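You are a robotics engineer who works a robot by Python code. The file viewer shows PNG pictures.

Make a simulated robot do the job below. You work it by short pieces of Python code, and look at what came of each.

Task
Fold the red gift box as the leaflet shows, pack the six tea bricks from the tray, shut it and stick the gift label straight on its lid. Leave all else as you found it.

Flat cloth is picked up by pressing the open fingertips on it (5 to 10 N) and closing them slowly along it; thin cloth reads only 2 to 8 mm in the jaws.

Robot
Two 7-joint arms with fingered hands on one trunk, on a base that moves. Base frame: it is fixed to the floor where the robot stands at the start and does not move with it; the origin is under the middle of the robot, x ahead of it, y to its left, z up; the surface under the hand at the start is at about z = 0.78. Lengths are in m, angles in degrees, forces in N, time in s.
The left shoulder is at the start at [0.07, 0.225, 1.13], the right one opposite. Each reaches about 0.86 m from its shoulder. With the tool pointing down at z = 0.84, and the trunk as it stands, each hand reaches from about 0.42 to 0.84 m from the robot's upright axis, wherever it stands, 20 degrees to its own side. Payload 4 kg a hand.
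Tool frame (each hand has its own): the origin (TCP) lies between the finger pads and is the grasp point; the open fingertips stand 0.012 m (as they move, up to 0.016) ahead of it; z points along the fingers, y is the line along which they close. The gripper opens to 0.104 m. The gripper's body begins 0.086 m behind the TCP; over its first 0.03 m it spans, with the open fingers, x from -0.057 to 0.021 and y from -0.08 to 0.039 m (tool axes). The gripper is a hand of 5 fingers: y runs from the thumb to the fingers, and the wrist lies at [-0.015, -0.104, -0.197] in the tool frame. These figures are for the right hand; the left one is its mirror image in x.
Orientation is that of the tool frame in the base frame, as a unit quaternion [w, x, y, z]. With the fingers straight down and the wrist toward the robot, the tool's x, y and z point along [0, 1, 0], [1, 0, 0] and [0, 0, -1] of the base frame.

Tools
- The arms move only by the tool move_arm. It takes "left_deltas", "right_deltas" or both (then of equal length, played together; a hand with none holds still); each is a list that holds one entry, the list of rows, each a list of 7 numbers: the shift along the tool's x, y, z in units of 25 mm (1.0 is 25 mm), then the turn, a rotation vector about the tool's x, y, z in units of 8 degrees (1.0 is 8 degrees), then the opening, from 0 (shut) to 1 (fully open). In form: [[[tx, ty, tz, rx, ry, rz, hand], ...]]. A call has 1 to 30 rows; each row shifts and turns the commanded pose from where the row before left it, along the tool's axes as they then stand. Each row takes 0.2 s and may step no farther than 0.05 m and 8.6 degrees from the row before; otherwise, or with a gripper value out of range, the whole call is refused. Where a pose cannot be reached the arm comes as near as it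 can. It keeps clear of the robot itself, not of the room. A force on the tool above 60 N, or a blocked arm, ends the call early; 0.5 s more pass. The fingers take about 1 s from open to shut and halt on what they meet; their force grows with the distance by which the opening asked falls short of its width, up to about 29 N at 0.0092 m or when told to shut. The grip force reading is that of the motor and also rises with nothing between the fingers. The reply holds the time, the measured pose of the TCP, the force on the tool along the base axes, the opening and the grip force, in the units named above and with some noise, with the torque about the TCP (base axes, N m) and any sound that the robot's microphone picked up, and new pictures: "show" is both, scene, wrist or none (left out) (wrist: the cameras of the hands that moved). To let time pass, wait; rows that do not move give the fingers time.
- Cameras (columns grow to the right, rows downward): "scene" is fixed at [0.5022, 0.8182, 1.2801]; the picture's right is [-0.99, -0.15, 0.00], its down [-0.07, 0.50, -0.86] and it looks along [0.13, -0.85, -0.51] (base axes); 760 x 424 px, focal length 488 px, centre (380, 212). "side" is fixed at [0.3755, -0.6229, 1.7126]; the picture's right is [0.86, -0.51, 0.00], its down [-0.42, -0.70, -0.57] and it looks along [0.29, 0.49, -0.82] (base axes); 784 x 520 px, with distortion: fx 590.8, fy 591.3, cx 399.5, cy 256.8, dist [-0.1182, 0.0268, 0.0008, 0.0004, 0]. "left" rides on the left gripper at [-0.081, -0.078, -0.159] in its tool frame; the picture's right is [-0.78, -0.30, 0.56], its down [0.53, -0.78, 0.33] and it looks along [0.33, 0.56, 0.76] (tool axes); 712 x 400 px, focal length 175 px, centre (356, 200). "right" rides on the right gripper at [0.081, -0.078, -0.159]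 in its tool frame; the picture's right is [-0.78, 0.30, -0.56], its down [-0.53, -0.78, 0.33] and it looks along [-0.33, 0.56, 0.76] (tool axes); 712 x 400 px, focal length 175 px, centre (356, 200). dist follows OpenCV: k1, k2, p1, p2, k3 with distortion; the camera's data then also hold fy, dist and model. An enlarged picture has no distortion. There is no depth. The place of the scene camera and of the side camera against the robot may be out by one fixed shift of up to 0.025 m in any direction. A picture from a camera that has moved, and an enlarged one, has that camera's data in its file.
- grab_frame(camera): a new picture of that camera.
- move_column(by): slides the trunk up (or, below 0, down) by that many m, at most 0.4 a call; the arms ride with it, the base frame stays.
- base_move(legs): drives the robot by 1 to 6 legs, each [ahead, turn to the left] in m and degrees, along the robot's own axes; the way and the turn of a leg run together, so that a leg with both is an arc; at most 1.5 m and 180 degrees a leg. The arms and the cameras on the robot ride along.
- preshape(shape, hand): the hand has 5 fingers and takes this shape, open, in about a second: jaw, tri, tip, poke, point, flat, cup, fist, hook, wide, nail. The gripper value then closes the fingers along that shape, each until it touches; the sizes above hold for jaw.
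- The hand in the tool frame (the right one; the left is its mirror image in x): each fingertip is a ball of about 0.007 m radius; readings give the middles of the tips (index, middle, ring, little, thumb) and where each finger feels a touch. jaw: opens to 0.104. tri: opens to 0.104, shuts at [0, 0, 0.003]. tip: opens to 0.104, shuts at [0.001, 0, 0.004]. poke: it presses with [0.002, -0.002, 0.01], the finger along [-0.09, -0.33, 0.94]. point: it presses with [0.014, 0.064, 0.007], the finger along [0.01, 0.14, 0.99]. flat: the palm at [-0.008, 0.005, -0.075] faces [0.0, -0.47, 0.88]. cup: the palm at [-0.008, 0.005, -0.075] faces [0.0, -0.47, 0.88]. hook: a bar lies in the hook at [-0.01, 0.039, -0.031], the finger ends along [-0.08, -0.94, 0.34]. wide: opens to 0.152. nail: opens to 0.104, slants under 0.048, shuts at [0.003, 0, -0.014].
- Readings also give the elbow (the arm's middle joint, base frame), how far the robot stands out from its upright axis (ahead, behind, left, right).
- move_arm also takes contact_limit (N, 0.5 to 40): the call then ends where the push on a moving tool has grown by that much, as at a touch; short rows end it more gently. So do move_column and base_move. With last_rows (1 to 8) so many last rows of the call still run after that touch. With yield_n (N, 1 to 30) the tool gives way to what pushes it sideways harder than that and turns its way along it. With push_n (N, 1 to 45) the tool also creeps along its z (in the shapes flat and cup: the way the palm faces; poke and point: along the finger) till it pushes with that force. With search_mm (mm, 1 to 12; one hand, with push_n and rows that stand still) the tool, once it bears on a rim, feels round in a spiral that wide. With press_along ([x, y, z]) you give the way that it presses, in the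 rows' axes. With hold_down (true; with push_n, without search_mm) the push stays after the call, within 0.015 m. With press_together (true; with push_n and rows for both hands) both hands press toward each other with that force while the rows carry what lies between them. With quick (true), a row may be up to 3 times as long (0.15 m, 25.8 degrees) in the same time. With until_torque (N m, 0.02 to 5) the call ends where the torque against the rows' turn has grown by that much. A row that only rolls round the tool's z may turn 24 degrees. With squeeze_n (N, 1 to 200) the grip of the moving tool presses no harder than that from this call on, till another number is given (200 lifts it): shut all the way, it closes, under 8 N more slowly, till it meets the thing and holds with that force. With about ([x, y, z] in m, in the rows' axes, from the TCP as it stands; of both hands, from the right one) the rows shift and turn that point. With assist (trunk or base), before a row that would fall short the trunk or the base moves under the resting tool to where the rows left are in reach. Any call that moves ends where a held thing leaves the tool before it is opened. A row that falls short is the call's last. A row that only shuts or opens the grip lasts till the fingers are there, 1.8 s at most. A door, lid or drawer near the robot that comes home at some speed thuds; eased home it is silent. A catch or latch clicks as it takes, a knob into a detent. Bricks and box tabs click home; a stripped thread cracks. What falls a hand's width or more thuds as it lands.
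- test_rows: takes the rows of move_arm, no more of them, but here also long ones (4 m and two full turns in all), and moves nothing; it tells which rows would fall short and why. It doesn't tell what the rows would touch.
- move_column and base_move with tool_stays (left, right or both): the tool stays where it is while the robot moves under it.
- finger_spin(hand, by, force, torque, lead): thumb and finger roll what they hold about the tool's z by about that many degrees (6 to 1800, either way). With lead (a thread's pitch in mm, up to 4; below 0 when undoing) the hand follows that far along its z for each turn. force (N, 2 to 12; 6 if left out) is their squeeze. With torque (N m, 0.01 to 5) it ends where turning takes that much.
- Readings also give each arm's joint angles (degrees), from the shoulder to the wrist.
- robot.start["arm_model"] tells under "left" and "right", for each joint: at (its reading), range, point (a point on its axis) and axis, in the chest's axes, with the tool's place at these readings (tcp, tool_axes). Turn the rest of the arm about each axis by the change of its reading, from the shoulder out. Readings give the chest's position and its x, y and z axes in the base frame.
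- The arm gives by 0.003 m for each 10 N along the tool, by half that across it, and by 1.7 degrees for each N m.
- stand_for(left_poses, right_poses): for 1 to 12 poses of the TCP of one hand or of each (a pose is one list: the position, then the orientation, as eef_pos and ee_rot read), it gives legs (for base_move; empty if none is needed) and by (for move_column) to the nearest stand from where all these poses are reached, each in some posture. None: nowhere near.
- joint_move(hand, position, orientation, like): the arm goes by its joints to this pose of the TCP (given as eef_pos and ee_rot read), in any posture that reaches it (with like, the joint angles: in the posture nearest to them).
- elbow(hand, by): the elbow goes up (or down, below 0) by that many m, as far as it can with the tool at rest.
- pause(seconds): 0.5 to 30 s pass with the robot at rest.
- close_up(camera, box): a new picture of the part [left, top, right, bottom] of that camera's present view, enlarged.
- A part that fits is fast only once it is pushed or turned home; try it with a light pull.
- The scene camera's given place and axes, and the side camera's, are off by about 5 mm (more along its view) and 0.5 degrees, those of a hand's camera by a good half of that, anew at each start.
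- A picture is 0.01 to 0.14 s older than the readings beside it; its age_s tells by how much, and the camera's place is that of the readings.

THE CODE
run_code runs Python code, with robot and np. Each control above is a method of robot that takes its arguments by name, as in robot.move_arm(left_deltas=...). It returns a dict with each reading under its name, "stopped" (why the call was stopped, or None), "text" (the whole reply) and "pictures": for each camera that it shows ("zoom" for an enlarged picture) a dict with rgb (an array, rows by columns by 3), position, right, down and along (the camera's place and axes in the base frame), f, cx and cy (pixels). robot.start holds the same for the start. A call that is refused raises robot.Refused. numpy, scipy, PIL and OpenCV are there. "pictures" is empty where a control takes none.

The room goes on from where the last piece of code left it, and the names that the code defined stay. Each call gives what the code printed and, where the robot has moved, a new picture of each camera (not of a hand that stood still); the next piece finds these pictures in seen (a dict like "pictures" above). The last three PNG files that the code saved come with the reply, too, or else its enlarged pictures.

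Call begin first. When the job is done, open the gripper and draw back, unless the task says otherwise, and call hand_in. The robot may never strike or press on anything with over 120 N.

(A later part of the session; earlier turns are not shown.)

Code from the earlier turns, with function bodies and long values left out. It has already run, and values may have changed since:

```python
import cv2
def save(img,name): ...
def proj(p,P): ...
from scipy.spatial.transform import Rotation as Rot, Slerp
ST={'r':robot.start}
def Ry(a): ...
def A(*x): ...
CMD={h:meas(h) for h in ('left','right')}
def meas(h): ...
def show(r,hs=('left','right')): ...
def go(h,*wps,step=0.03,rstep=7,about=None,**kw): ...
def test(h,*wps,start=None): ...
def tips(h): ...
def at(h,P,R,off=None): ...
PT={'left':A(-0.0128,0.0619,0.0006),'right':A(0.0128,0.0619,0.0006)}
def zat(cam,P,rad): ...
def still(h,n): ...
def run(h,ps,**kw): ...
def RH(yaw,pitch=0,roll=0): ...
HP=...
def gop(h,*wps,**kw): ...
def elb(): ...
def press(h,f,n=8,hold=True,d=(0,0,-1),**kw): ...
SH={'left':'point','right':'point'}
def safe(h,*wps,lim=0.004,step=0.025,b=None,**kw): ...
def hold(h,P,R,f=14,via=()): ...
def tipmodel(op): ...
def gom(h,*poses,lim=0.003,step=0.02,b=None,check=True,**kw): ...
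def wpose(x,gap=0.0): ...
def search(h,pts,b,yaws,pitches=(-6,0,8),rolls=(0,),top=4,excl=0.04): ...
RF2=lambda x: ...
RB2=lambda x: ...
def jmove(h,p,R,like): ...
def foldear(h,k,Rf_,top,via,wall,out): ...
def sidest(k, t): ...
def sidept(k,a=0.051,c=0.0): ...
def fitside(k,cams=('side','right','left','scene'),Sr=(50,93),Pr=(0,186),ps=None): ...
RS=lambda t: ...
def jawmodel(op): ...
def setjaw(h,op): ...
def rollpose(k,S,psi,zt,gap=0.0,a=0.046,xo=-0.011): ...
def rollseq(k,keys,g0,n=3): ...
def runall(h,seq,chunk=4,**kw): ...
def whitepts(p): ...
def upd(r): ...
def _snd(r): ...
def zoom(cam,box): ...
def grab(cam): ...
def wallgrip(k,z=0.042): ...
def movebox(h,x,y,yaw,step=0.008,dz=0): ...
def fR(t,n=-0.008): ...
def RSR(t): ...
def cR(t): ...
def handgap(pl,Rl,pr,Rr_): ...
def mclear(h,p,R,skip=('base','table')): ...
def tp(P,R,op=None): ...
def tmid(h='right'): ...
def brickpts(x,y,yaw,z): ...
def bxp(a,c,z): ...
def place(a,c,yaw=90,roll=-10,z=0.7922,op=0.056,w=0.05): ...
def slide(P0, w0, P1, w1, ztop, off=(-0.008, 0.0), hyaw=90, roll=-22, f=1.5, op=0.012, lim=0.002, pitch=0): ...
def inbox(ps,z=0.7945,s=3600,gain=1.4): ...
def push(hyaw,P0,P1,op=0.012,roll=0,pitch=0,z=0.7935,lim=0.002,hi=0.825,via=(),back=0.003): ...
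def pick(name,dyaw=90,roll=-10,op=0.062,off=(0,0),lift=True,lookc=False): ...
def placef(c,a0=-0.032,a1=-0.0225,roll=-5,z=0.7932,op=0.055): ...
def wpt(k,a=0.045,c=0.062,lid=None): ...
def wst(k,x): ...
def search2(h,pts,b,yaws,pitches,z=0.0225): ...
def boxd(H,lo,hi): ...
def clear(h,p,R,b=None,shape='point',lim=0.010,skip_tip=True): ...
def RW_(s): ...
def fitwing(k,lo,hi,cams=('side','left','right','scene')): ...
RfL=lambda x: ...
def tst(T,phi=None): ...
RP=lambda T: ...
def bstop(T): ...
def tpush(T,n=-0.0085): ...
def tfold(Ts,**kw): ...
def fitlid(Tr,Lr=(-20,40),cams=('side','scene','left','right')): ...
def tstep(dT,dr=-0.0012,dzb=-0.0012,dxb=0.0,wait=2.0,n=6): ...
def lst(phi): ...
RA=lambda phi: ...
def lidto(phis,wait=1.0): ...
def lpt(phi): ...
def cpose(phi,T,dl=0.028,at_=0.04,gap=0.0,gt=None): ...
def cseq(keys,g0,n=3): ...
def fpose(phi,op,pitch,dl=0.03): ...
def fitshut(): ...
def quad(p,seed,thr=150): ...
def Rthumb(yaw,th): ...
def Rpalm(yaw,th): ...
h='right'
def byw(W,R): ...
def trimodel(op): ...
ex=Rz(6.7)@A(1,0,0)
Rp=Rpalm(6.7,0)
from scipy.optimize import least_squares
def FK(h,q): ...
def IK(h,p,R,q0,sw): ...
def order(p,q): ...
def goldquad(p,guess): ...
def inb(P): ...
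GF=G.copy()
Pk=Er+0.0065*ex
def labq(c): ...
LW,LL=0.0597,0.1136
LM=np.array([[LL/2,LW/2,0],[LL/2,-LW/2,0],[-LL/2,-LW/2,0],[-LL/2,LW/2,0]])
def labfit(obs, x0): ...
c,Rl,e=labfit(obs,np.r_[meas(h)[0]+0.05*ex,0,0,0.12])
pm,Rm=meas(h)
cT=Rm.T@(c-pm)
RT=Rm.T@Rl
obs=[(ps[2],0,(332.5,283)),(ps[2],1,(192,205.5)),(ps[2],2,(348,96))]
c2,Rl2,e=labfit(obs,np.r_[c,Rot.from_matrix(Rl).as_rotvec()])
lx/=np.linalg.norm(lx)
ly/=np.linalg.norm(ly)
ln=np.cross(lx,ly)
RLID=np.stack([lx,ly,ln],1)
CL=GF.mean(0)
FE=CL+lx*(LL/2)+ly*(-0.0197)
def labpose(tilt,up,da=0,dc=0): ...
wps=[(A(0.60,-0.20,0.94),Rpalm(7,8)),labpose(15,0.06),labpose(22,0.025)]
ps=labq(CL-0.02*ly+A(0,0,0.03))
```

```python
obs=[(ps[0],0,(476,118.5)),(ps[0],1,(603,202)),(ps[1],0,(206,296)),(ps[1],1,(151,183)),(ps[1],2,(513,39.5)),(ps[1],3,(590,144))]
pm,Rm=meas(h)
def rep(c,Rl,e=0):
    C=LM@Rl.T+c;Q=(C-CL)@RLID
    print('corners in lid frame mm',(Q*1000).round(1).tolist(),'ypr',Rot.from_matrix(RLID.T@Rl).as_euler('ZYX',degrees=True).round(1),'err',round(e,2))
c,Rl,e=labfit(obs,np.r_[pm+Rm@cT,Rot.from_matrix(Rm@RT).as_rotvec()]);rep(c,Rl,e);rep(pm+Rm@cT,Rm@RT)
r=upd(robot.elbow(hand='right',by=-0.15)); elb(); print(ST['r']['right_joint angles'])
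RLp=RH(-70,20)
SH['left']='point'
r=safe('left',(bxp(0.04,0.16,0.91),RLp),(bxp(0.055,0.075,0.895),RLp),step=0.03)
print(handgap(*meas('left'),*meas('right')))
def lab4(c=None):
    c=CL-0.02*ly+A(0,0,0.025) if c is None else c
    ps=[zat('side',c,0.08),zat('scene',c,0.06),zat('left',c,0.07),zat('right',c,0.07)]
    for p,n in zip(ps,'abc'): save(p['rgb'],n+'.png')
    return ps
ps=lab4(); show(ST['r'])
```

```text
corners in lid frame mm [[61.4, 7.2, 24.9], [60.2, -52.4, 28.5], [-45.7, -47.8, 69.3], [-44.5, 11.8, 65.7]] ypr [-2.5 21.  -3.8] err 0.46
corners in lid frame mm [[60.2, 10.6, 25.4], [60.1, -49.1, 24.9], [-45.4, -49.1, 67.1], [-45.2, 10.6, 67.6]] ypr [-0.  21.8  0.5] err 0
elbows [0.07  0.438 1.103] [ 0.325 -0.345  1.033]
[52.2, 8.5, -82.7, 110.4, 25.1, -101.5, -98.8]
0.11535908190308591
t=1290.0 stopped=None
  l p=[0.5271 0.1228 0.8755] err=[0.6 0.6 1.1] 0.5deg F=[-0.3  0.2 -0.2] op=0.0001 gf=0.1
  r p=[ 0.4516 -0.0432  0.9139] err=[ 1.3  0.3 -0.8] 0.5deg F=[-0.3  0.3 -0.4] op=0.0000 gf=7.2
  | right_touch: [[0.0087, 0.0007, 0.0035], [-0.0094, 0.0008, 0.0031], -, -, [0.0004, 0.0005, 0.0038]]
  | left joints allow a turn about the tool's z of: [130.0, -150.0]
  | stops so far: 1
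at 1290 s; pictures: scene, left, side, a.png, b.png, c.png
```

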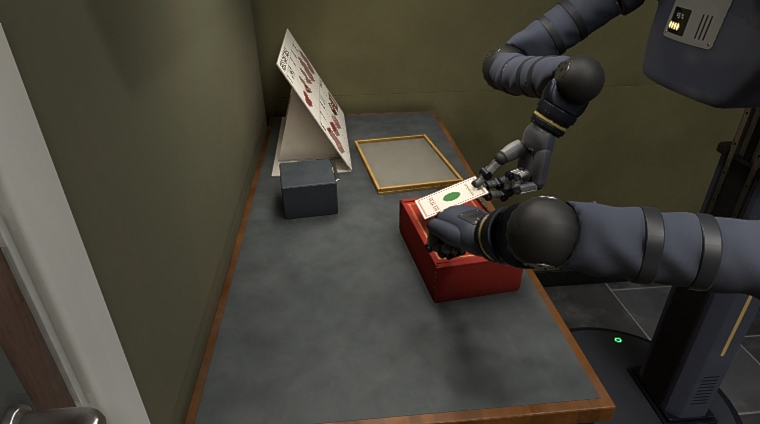

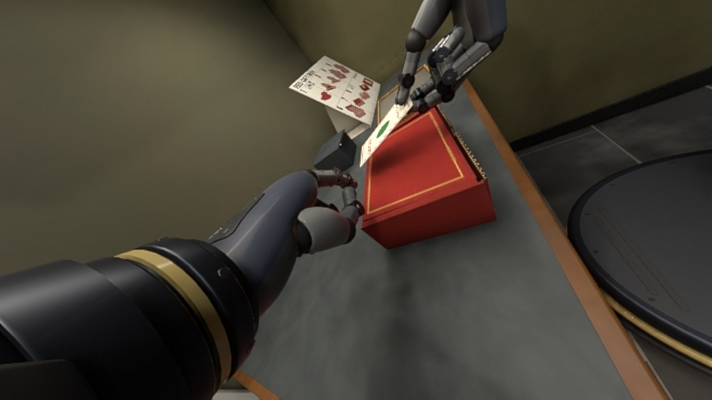

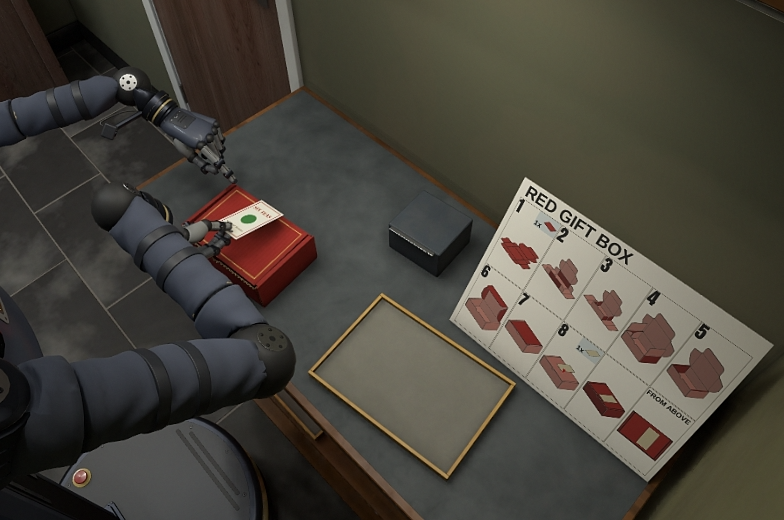

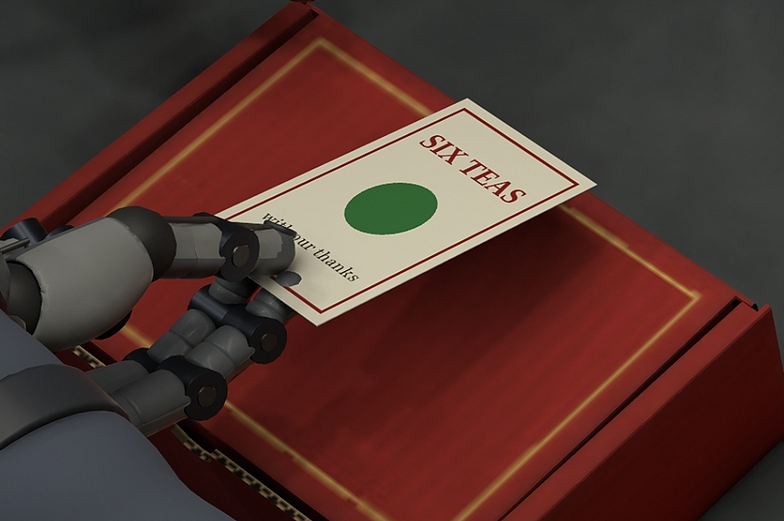

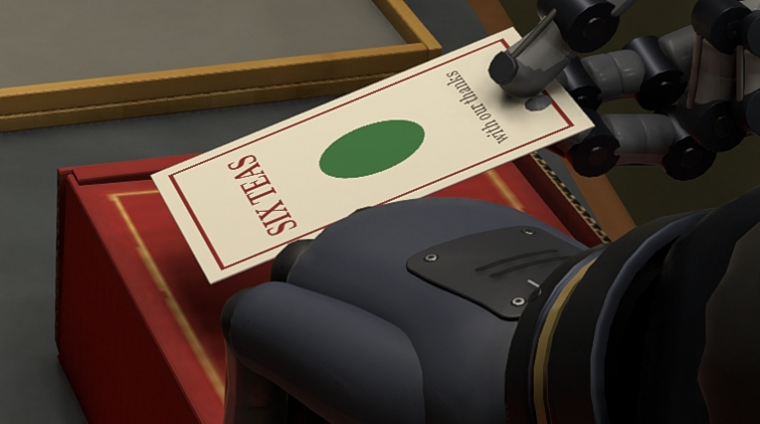

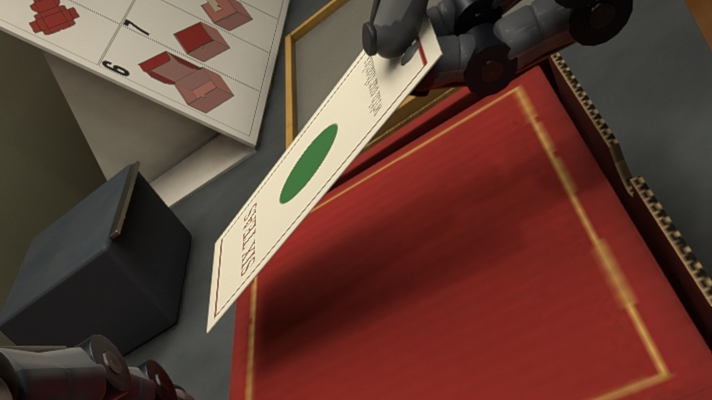

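```python
def labedge(ps,c,Rl,its=2,thr=60):
    # fit the white label's outline in the pictures
    for it in range(its):
        C=LM@Rl.T+c;ob=[]
        for p in ps:
            g=p['rgb'].astype(np.float32)[...,1:].min(2);uv=proj(p,C);cen=uv.mean(0)
            for i in range(4):
                a,b=uv[i],uv[(i+1)%4];d=(b-a)/np.linalg.norm(b-a);n=A(-d[1],d[0]);n=n*np.sign(n@((a+b)/2-cen))
                for t in np.linspace(0.06,0.94,30 if i%2 else 18):
                    m=a+(b-a)*t;s=np.arange(-4,12.01,0.5)-(3 if it else 4)+0;Q=(m+s[:,None]*n).astype(np.float32)
                    v=cv2.remap(g,Q[None,:,0],Q[None,:,1],cv2.INTER_LINEAR)[0]
                    hi=v.max();lo=v[-4:].max()
                    if hi<115 or hi-lo<thr: continue
                    k=np.where(v>(hi+lo)/2)[0][-1];ss=s[k]+0.5*(v[k]-(hi+lo)/2)/(v[k]-v[k+1]+1e-6)
                    ob.append((p,i,m+ss*n))
        def f(x):
            C=LM@Rot.from_rotvec(x[3:]).as_matrix().T+x[:3];U={id(p):proj(p,C) for p in ps};out=[]
            for p,i,q in ob:
                a,b=U[id(p)][i],U[id(p)][(i+1)%4];d=(b-a)/np.linalg.norm(b-a);out.append(((q-a)@A(-d[1],d[0]))*((x[:3]-p['position'])@p['along'])/p['f']*1000)
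            return np.array(out)
        s_=least_squares(f,np.r_[c,Rot.from_matrix(Rl).as_rotvec()],loss='cauchy',f_scale=0.3);c,Rl=s_.x[:3],Rot.from_rotvec(s_.x[3:]).as_matrix()
    return c,Rl,float(np.median(np.abs(s_.fun))),len(ob)
obs=[(ps[0],0,(467,98)),(ps[0],1,(596.5,184.5)),(ps[0],2,(317,325)),(ps[1],0,(211,283)),(ps[1],1,(151,175)),(ps[1],2,(516,27)),(ps[1],3,(594,124))]
pm,Rm=meas(h)
c,Rl,e=labfit(obs,np.r_[pm+Rm@cT,Rot.from_matrix(Rm@RT).as_rotvec()]);rep(c,Rl,e)
c,Rl,e,n=labedge(ps[:2],c,Rl);rep(c,Rl,e);print(n)
def relabel(c,Rl):
    global cT,RT
    pc,Rc=CMD[h][:2];cT=Rc.T@(c-pc);RT=Rc.T@Rl
relabel(c,Rl)
w=labpose(20,0.006);print(clear(h,*labpose(20,0),shape='tri',lim=0.02,skip_tip=False))
r=gom(h,w,step=0.005,rstep=1.5); run(h,still(h,3),quiet=True)
ps=lab4(CL-0.02*ly+A(0,0,0.018)); show(ST['r'],(h,)); elb()
c,Rl,e,n=labedge(ps[:2],CMD[h][0]+CMD[h][1]@cT,CMD[h][1]@RT,its=3);rep(c,Rl,e);print(n)
```

```text
corners in lid frame mm [[61.6, 10.2, 26.5], [61.1, -49.4, 27.7], [-45.1, -47.7, 68.1], [-44.5, 12.0, 66.9]] ypr [-1.  20.8 -1.2] err 0.63
corners in lid frame mm [[61.9, 10.2, 26.2], [61.6, -49.5, 27.7], [-44.5, -48.1, 68.2], [-44.3, 11.6, 66.8]] ypr [-0.7 20.9 -1.5] err 0.18
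161
{'F:mid': 11.0, 'LID:mid': 15.5, 'T:mid': 15.6}
t=1292.4 stopped=None
  r p=[ 0.4487 -0.0449  0.8915] err=[ 2.8  0.6 -0.4] 0.6deg F=[-0.5  0.3 -0.3] op=0.0000 gf=6.0
  | left_mean force: [-0.1, 0.01, 0.15]
  | right_mean force: [-0.15, -0.05, -0.01]
  | right_touch: [[0.009, 0.0011, 0.0033], [-0.0093, 0.0007, 0.003], -, -, [0.0003, 0.0013, 0.0038]]
  | right joints allow a turn about the tool's z of: [150.0, -80.0]
  | stops so far: 1
elbows [0.189 0.376 1.041] [ 0.317 -0.353  1.025]
corners in lid frame mm [[57.5, 9.5, 6.0], [57.2, -50.2, 6.2], [-49.3, -49.6, 45.7], [-49.0, 10.1, 45.5]] ypr [-0.3 20.3 -0.2] err 0.12
143
at 1292 s; pictures: scene, right, side, a.png, b.png, c.png
```

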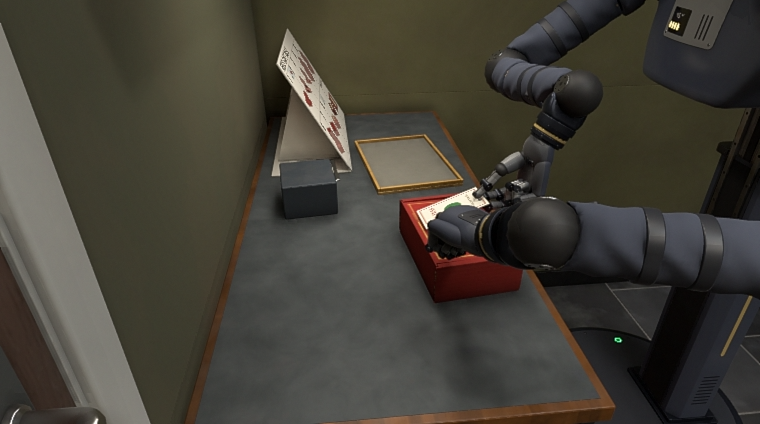

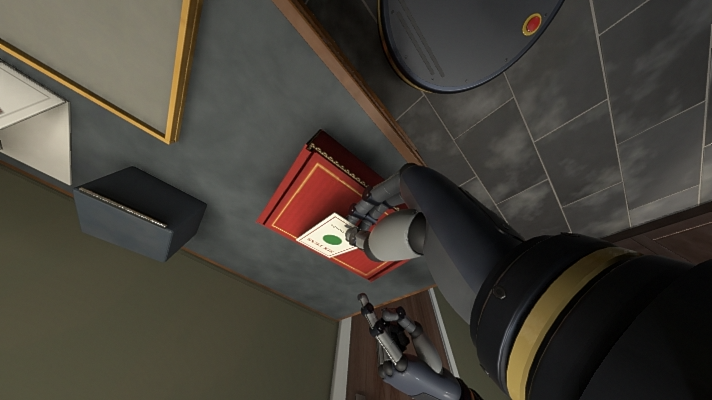

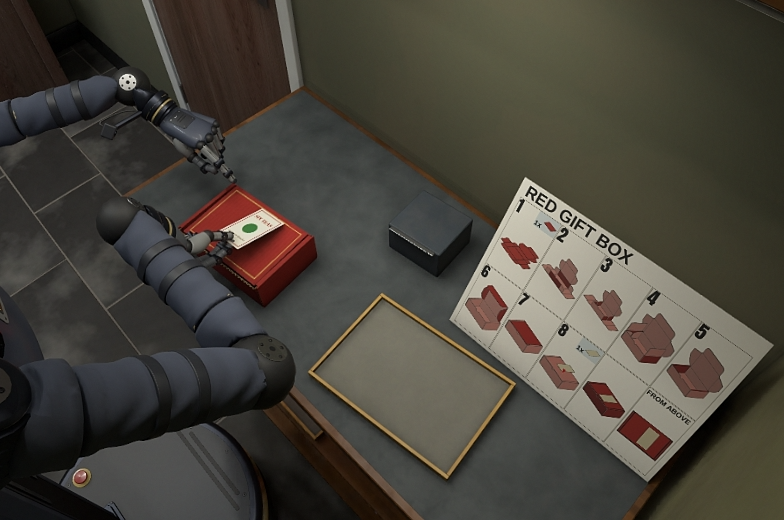

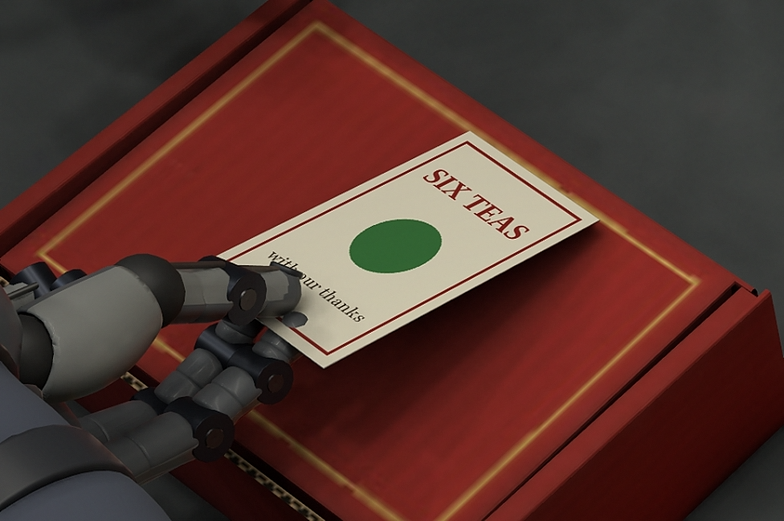

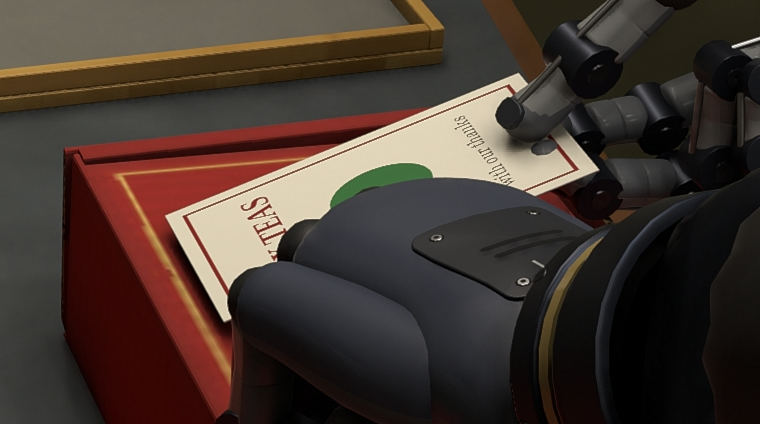

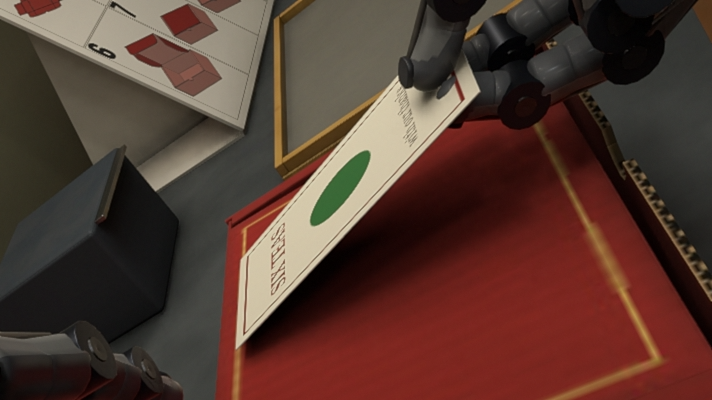

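```python
relabel(c,Rl)
TL=18
w=labpose(TL,0.001);print(clear(h,*w,shape='tri',lim=0.02,skip_tip=False))
r=gom(h,labpose(TL,0.005),w,step=0.0015,rstep=1); run(h,still(h,2),quiet=True)
Rl0=RLID@Ry(TL)
PIN=FE+Rl0@A(-0.010,0,0.008); print(PIN)
print(handgap(at('left',PIN,RLp,PT['left']),RLp,*meas('right')))
r=safe('left',(PIN+A(0,0,0.025),RLp),(PIN+A(0,0,0.007),RLp),step=0.015); run('left',still('left',2),quiet=True)
ps=lab4(CL-0.02*ly+A(0,0,0.015)); show(ST['r']); print(tips('left')[0], tips('left')[0]-PIN)
c,Rl,e,n=labedge(ps[:1]+ps[2:3],CMD[h][0]+CMD[h][1]@cT,CMD[h][1]@RT,its=3);rep(c,Rl,e);print(n)
c,Rl,e,n=labedge(ps[:1],CMD[h][0]+CMD[h][1]@cT,CMD[h][1]@RT,its=3);rep(c,Rl,e);print(n)
def mark(p,Ps):
    im=p['rgb'].copy()
    for t in Ps:
        u,v=proj(p,t)[0];d=(t-p['position'])@p['along'];cv2.circle(im,(int(round(u)),int(round(v))),int(round(0.007*p['f']/d)),(0,255,0),1)
    return im
save(mark(ps[0],[tips('left')[0]]),'a.png');save(mark(ps[3],[tips('left')[0]]),'b.png');save(mark(ps[2],[tips('left')[0]]),'c.png')
```

```text
{'F:mid': 6.6, 'LID:mid': 11.4, 'T:mid': 11.4}
[ 0.5411 -0.0322  0.8605]
0.07142728677728863
t=1298.2 stopped=None
  l p=[0.5325 0.028  0.8474] err=[-0.7  1.   0.5] 0.5deg F=[ 0.8  0.2 -0.5] op=0.0001 gf=0.1
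  r p=[ 0.4448 -0.0458  0.8823] err=[ 0.5 -0.1 -0.2] 0.5deg F=[0.1 0.4 0.8] op=0.0000 gf=6.9
  | left_mean force: [0.08, -0.23, -0.22]
  | right_mean force: [0.18, 0.06, 0.07]
  | right_touch: [[0.0088, 0.0014, 0.0031], [-0.0095, 0.0009, 0.0027], -, -, [-0.0001, 0.0012, 0.0035]]
  | left joints allow a turn about the tool's z of: [140.0, -160.0]
  | stops so far: 1
[ 0.5395 -0.0317  0.8677] [-0.0016  0.0006  0.0072]
corners in lid frame mm [[56.0, 6.7, 3.2], [54.6, -53.0, 4.4], [-53.9, -49.8, 38.0], [-52.5, 9.9, 36.8]] ypr [-1.7 17.2 -1.2] err 0.17
131
corners in lid frame mm [[54.9, 5.0, 5.8], [53.6, -54.7, 6.7], [-54.7, -51.9, 40.7], [-53.5, 7.7, 39.8]] ypr [-1.5 17.4 -0.8] err 0.02
72
at 1298 s; pictures: scene, right, left, side, a.png, b.png, c.png
```

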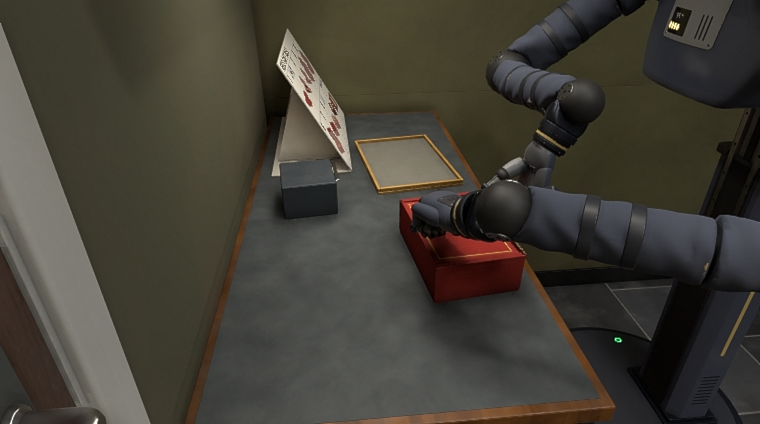

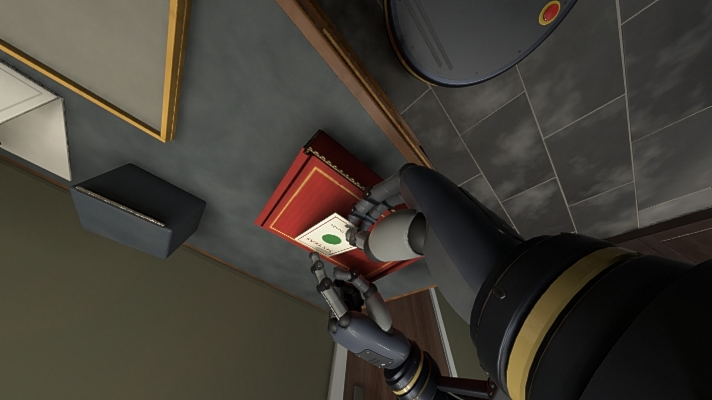

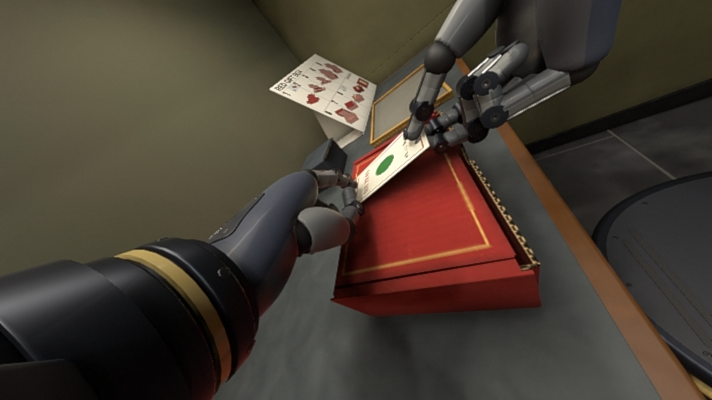

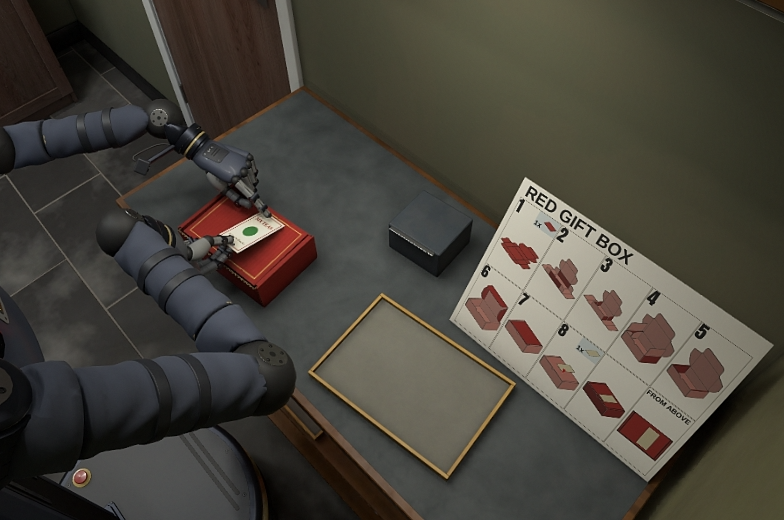

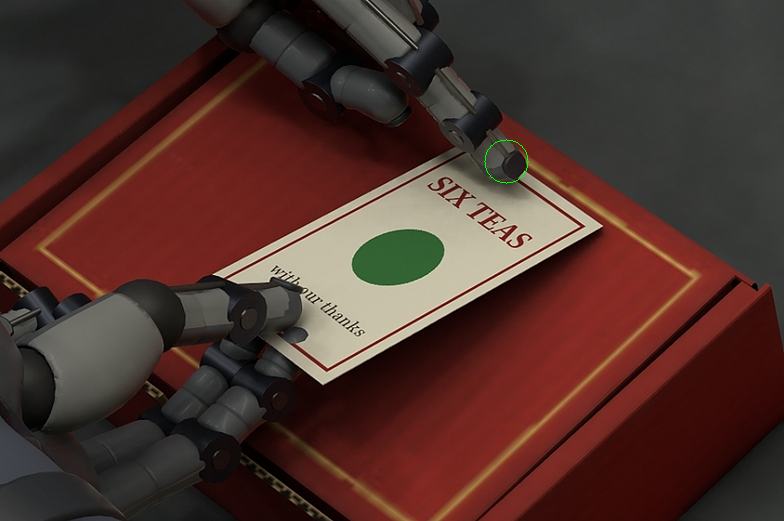

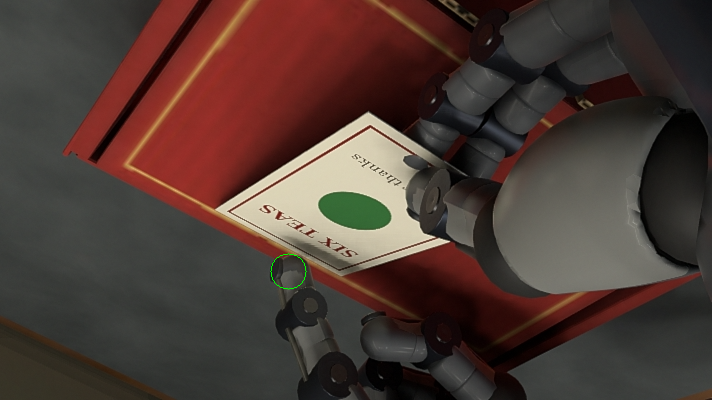

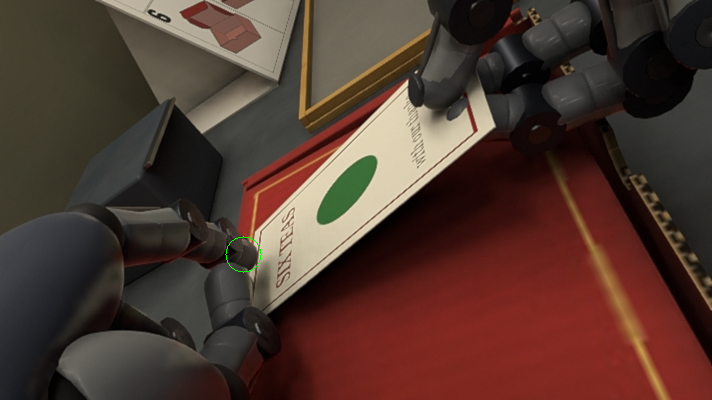

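```python
def labz(p,c,Rl,z):
    # slide the pose along the camera's ray so that the far edge lies z over the lid
    fe=c+Rl@A(LL/2,0,0);d=fe-np.array(p['position']);t=(z-(fe-CL)@ln)/(d@ln);return c+d*t,Rl
c1,Rl1=labz(ps[0],c,Rl,0.0025);rep(c1,Rl1)
relabel(c1,Rl1)
w=labpose(TL,0.0012);print(w[0]-CMD[h][0],clear(h,*w,shape='tri',lim=0.02,skip_tip=False))
r=gom(h,w,step=0.0015,rstep=0.7); run(h,still(h,2),quiet=True)
ps=lab4(CL-0.02*ly+A(0,0,0.015)); show(ST['r'],(h,))
c,Rl,e,n=labedge(ps[:1]+ps[2:3],CMD[h][0]+CMD[h][1]@cT,CMD[h][1]@RT,its=3);rep(c,Rl,e);print(n)
c,Rl,e,n=labedge(ps[:1],CMD[h][0]+CMD[h][1]@cT,CMD[h][1]@RT,its=3);rep(*labz(ps[0],c,Rl,0.0012),e);print(n)
save(ps[3]['rgb'],'b.png')
```

```text
corners in lid frame mm [[56.5, 7.6, 2.1], [55.2, -52.1, 2.9], [-53.1, -49.3, 36.9], [-51.9, 10.4, 36.1]] ypr [-1.5 17.4 -0.8] err 0
[ 0.0013  0.0001 -0.0002] {'F:idx': 6.5, 'LID:idx': 11.3, 'T:idx': 11.4}
t=1299.4 stopped=None
  r p=[ 0.4475 -0.0456  0.8819] err=[ 1.9 -0.  -0.4] 0.6deg F=[-0.1 -0.5  0.3] op=0.0000 gf=6.9
  | left_mean force: [0.36, -0.08, 0.08]
  | right_mean force: [0.25, 0.46, -0.34]
  | right_touch: [[0.009, 0.0014, 0.0034], [-0.0087, 0.0011, 0.0032], -, -, [0.0007, 0.0007, 0.0025]]
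  | right joints allow a turn about the tool's z of: [160.0, -80.0]
  | stops so far: 1
corners in lid frame mm [[56.6, 9.4, 2.4], [56.3, -50.3, 3.0], [-51.9, -49.4, 37.4], [-51.6, 10.3, 36.9]] ypr [-0.5 17.7 -0.5] err 0.16
129
corners in lid frame mm [[57.3, 10.5, 1.1], [57.0, -49.2, 1.3], [-51.1, -48.7, 36.1], [-50.9, 11.0, 35.9]] ypr [-0.3 17.8 -0.2] err 0.02
72
at 1299 s; pictures: scene, side, a.png, c.png, b.png
```

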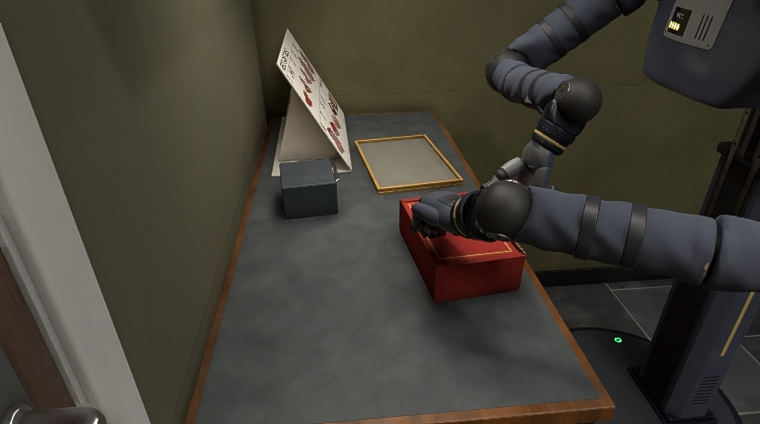

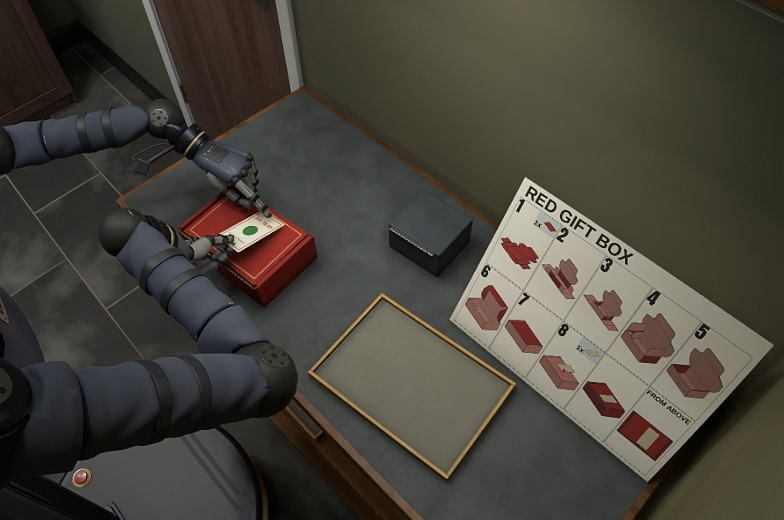

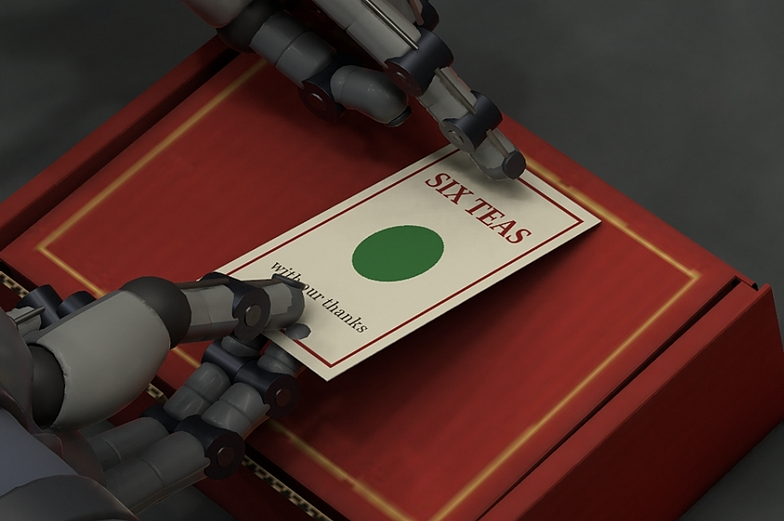

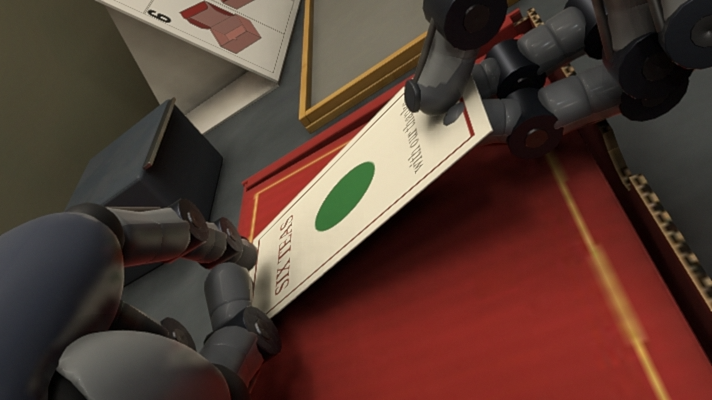

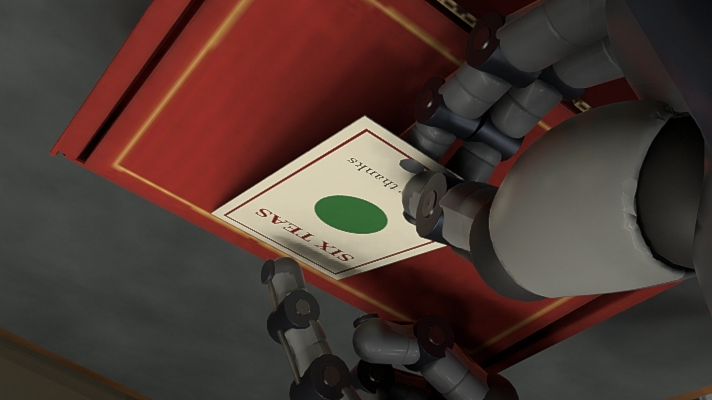

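```python
gop('left',(PIN+A(0,0,0.003),RLp),step=0.002,quiet=True)
r=press('left',2,n=12,hold=True); show(r); print(tips('left')[0]-PIN)
ps=lab4(CL-0.02*ly+A(0,0,0.015))
c,Rl,e,n=labedge(ps[:1],c,Rl,its=3);rep(*labz(ps[0],c,Rl,0.001),e);print(n)
save(ps[3]['rgb'],'b.png')
```

```text
t=1302.8 stopped=None
  l p=[0.5344 0.0277 0.8368] err=[ 1.2  0.7 -6.1] 0.4deg F=[-0.2  0.4  1.9] op=0.0958 gf=0.1
  | left_mean force: [-0.04, -0.02, 0.58]
  | left_still pressing with: 2
  | left_touch: [[-0.0157, 0.0611, 0.0045], -, -, -, -]
  | right_mean force: [-0.07, 0.02, 0.14]
  | right_touch: [[0.0099, 0.0008, 0.0038], [-0.0076, 0.0006, 0.0032], -, -, [0.0002, 0.0016, 0.0028]]
  | left joints allow a turn about the tool's z of: [140.0, -160.0]
  | stops so far: 1
t=1302.8 stopped=None
  l p=[0.5344 0.0277 0.8368] err=[0. 0. 0.] 0.0deg F=[-0.2  0.4  1.9] op=0.0958 gf=0.1
  r p=[ 0.4475 -0.0457  0.8818] err=[ 1.9 -0.1 -0.5] 0.4deg F=[ 0.8 -0.1 -0.4] op=0.0003 gf=7.1
  | left_mean force: [-0.04, -0.02, 0.58]
  | left_still pressing with: 2
  | left_touch: [[-0.0157, 0.0611, 0.0045], -, -, -, -]
  | right_mean force: [-0.07, 0.02, 0.14]
  | right_touch: [[0.0099, 0.0008, 0.0038], [-0.0076, 0.0006, 0.0032], -, -, [0.0002, 0.0016, 0.0028]]
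  | left joints allow a turn about the tool's z of: [140.0, -160.0]
  | stops so far: 1
[ 0.0011 -0.0002 -0.0028]
corners in lid frame mm [[56.0, 11.8, 1.1], [56.9, -47.9, 0.9], [-51.0, -49.6, 36.6], [-51.9, 10.1, 36.8]] ypr [ 0.9 18.3  0.2] err 0.02
68
at 1303 s; pictures: scene, left, side, a.png, c.png, b.png
```

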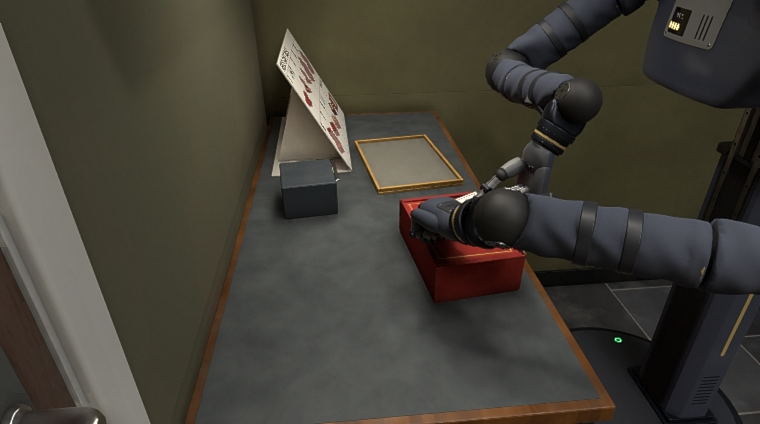

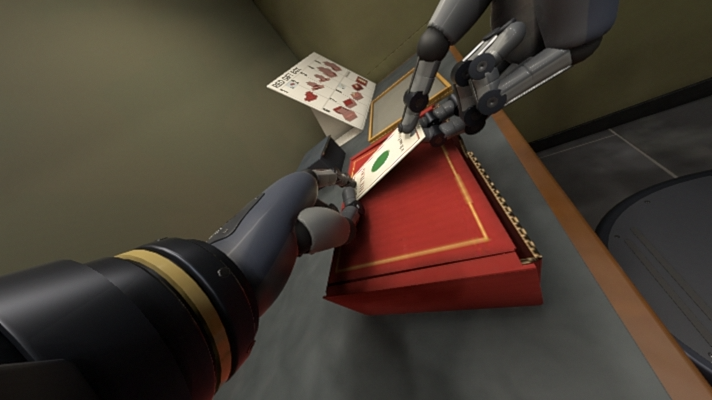

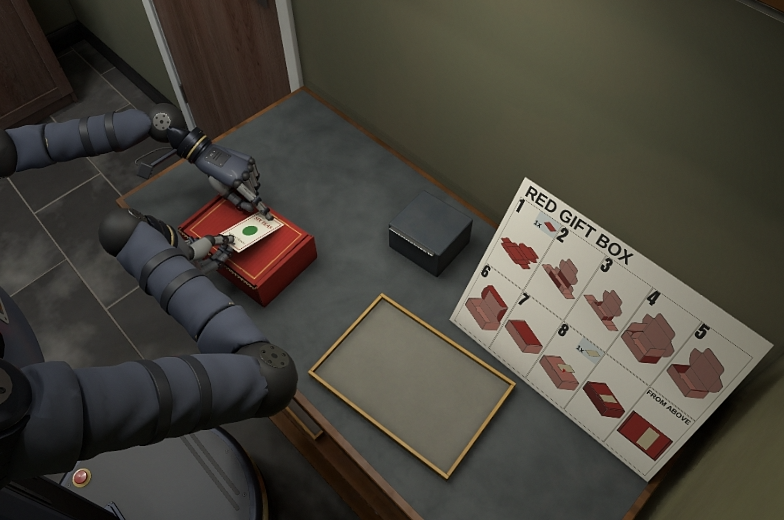

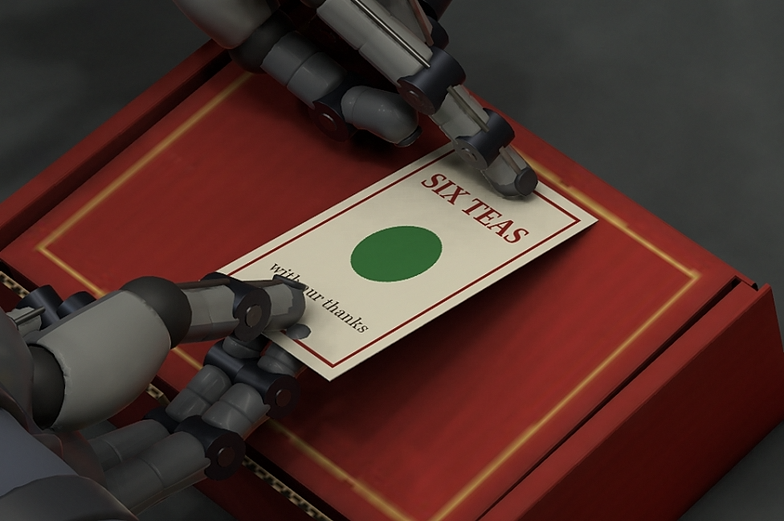

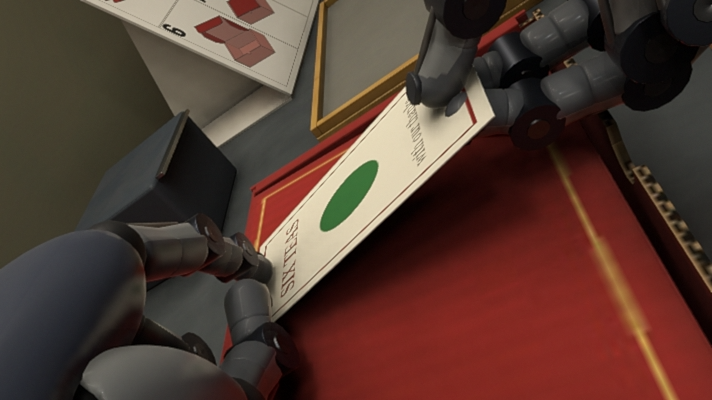

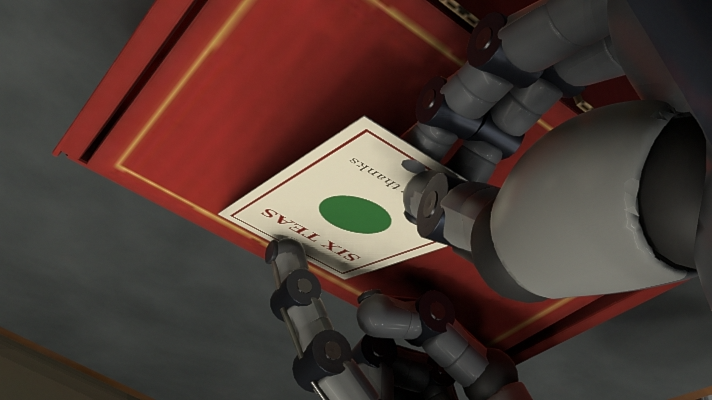

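```python
r=go(h,(CMD[h][0]+0.0014*ly,None),quiet=True); run(h,still(h,2),quiet=True)
p_=zat('side',CL-0.02*ly+A(0,0,0.015),0.08);c,Rl,e,n=labedge([p_],c,Rl,its=3);rep(*labz(p_,c,Rl,0.001),e)
p0,R0_=CMD[h][0].copy(),CMD[h][1].copy();up_=-R0_[:,1]
r=run(h,[(p0+up_*0.0008*k,R0_,0.002*k/0.104) for k in (1,2,3,4)]+[(p0+up_*0.0032,R0_,0.008/0.104)]*3); show(r,('left',))
ps=lab4(CL-0.02*ly+A(0,0,0.015))
c,Rl,e,n=labedge(ps[:1],c,Rl,its=3);rep(*labz(ps[0],c,Rl,0.001),e);print(n)
save(ps[3]['rgb'],'b.png')
```

```text
corners in lid frame mm [[56.0, 11.9, 1.1], [56.4, -47.8, 0.9], [-51.2, -48.7, 37.3], [-51.6, 11.0, 37.5]] ypr [ 0.4 18.7  0.1] err 0.02
t=1306.0 stopped=None
  r p=[ 0.4473 -0.0439  0.8854] err=[0.7 0.1 0.1] 0.5deg F=[0.9 0.2 0. ] op=0.0058 gf=0.1
  | left_mean force: [0.58, 0.69, 2.3]
  | left_still pressing with: 2
  | left_touch: [[-0.0155, 0.0607, 0.005], -, -, -, -]
  | right_mean force: [-0.13, -0.15, -0.15]
  | right joints allow a turn about the tool's z of: [160.0, -80.0]
  | stops so far: 1
t=1306.0 stopped=None
  l p=[0.5342 0.0277 0.838 ] err=[-0.2 -0.   1.2] 0.1deg F=[0.3 0.8 2.2] op=0.0001 gf=0.1
  | left_mean force: [0.58, 0.69, 2.3]
  | left_still pressing with: 2
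  | left_touch: [[-0.0155, 0.0607, 0.005], -, -, -, -]
  | right_mean force: [-0.13, -0.15, -0.15]
  | right joints allow a turn about the tool's z of: [160.0, -80.0]
  | stops so far: 1
corners in lid frame mm [[55.9, 11.9, 1.0], [56.4, -47.8, 1.0], [-50.7, -48.9, 38.6], [-51.3, 10.8, 38.7]] ypr [ 0.6 19.4  0.1] err 0.02
66
at 1306 s; pictures: scene, right, left, side, a.png, c.png, b.png
```

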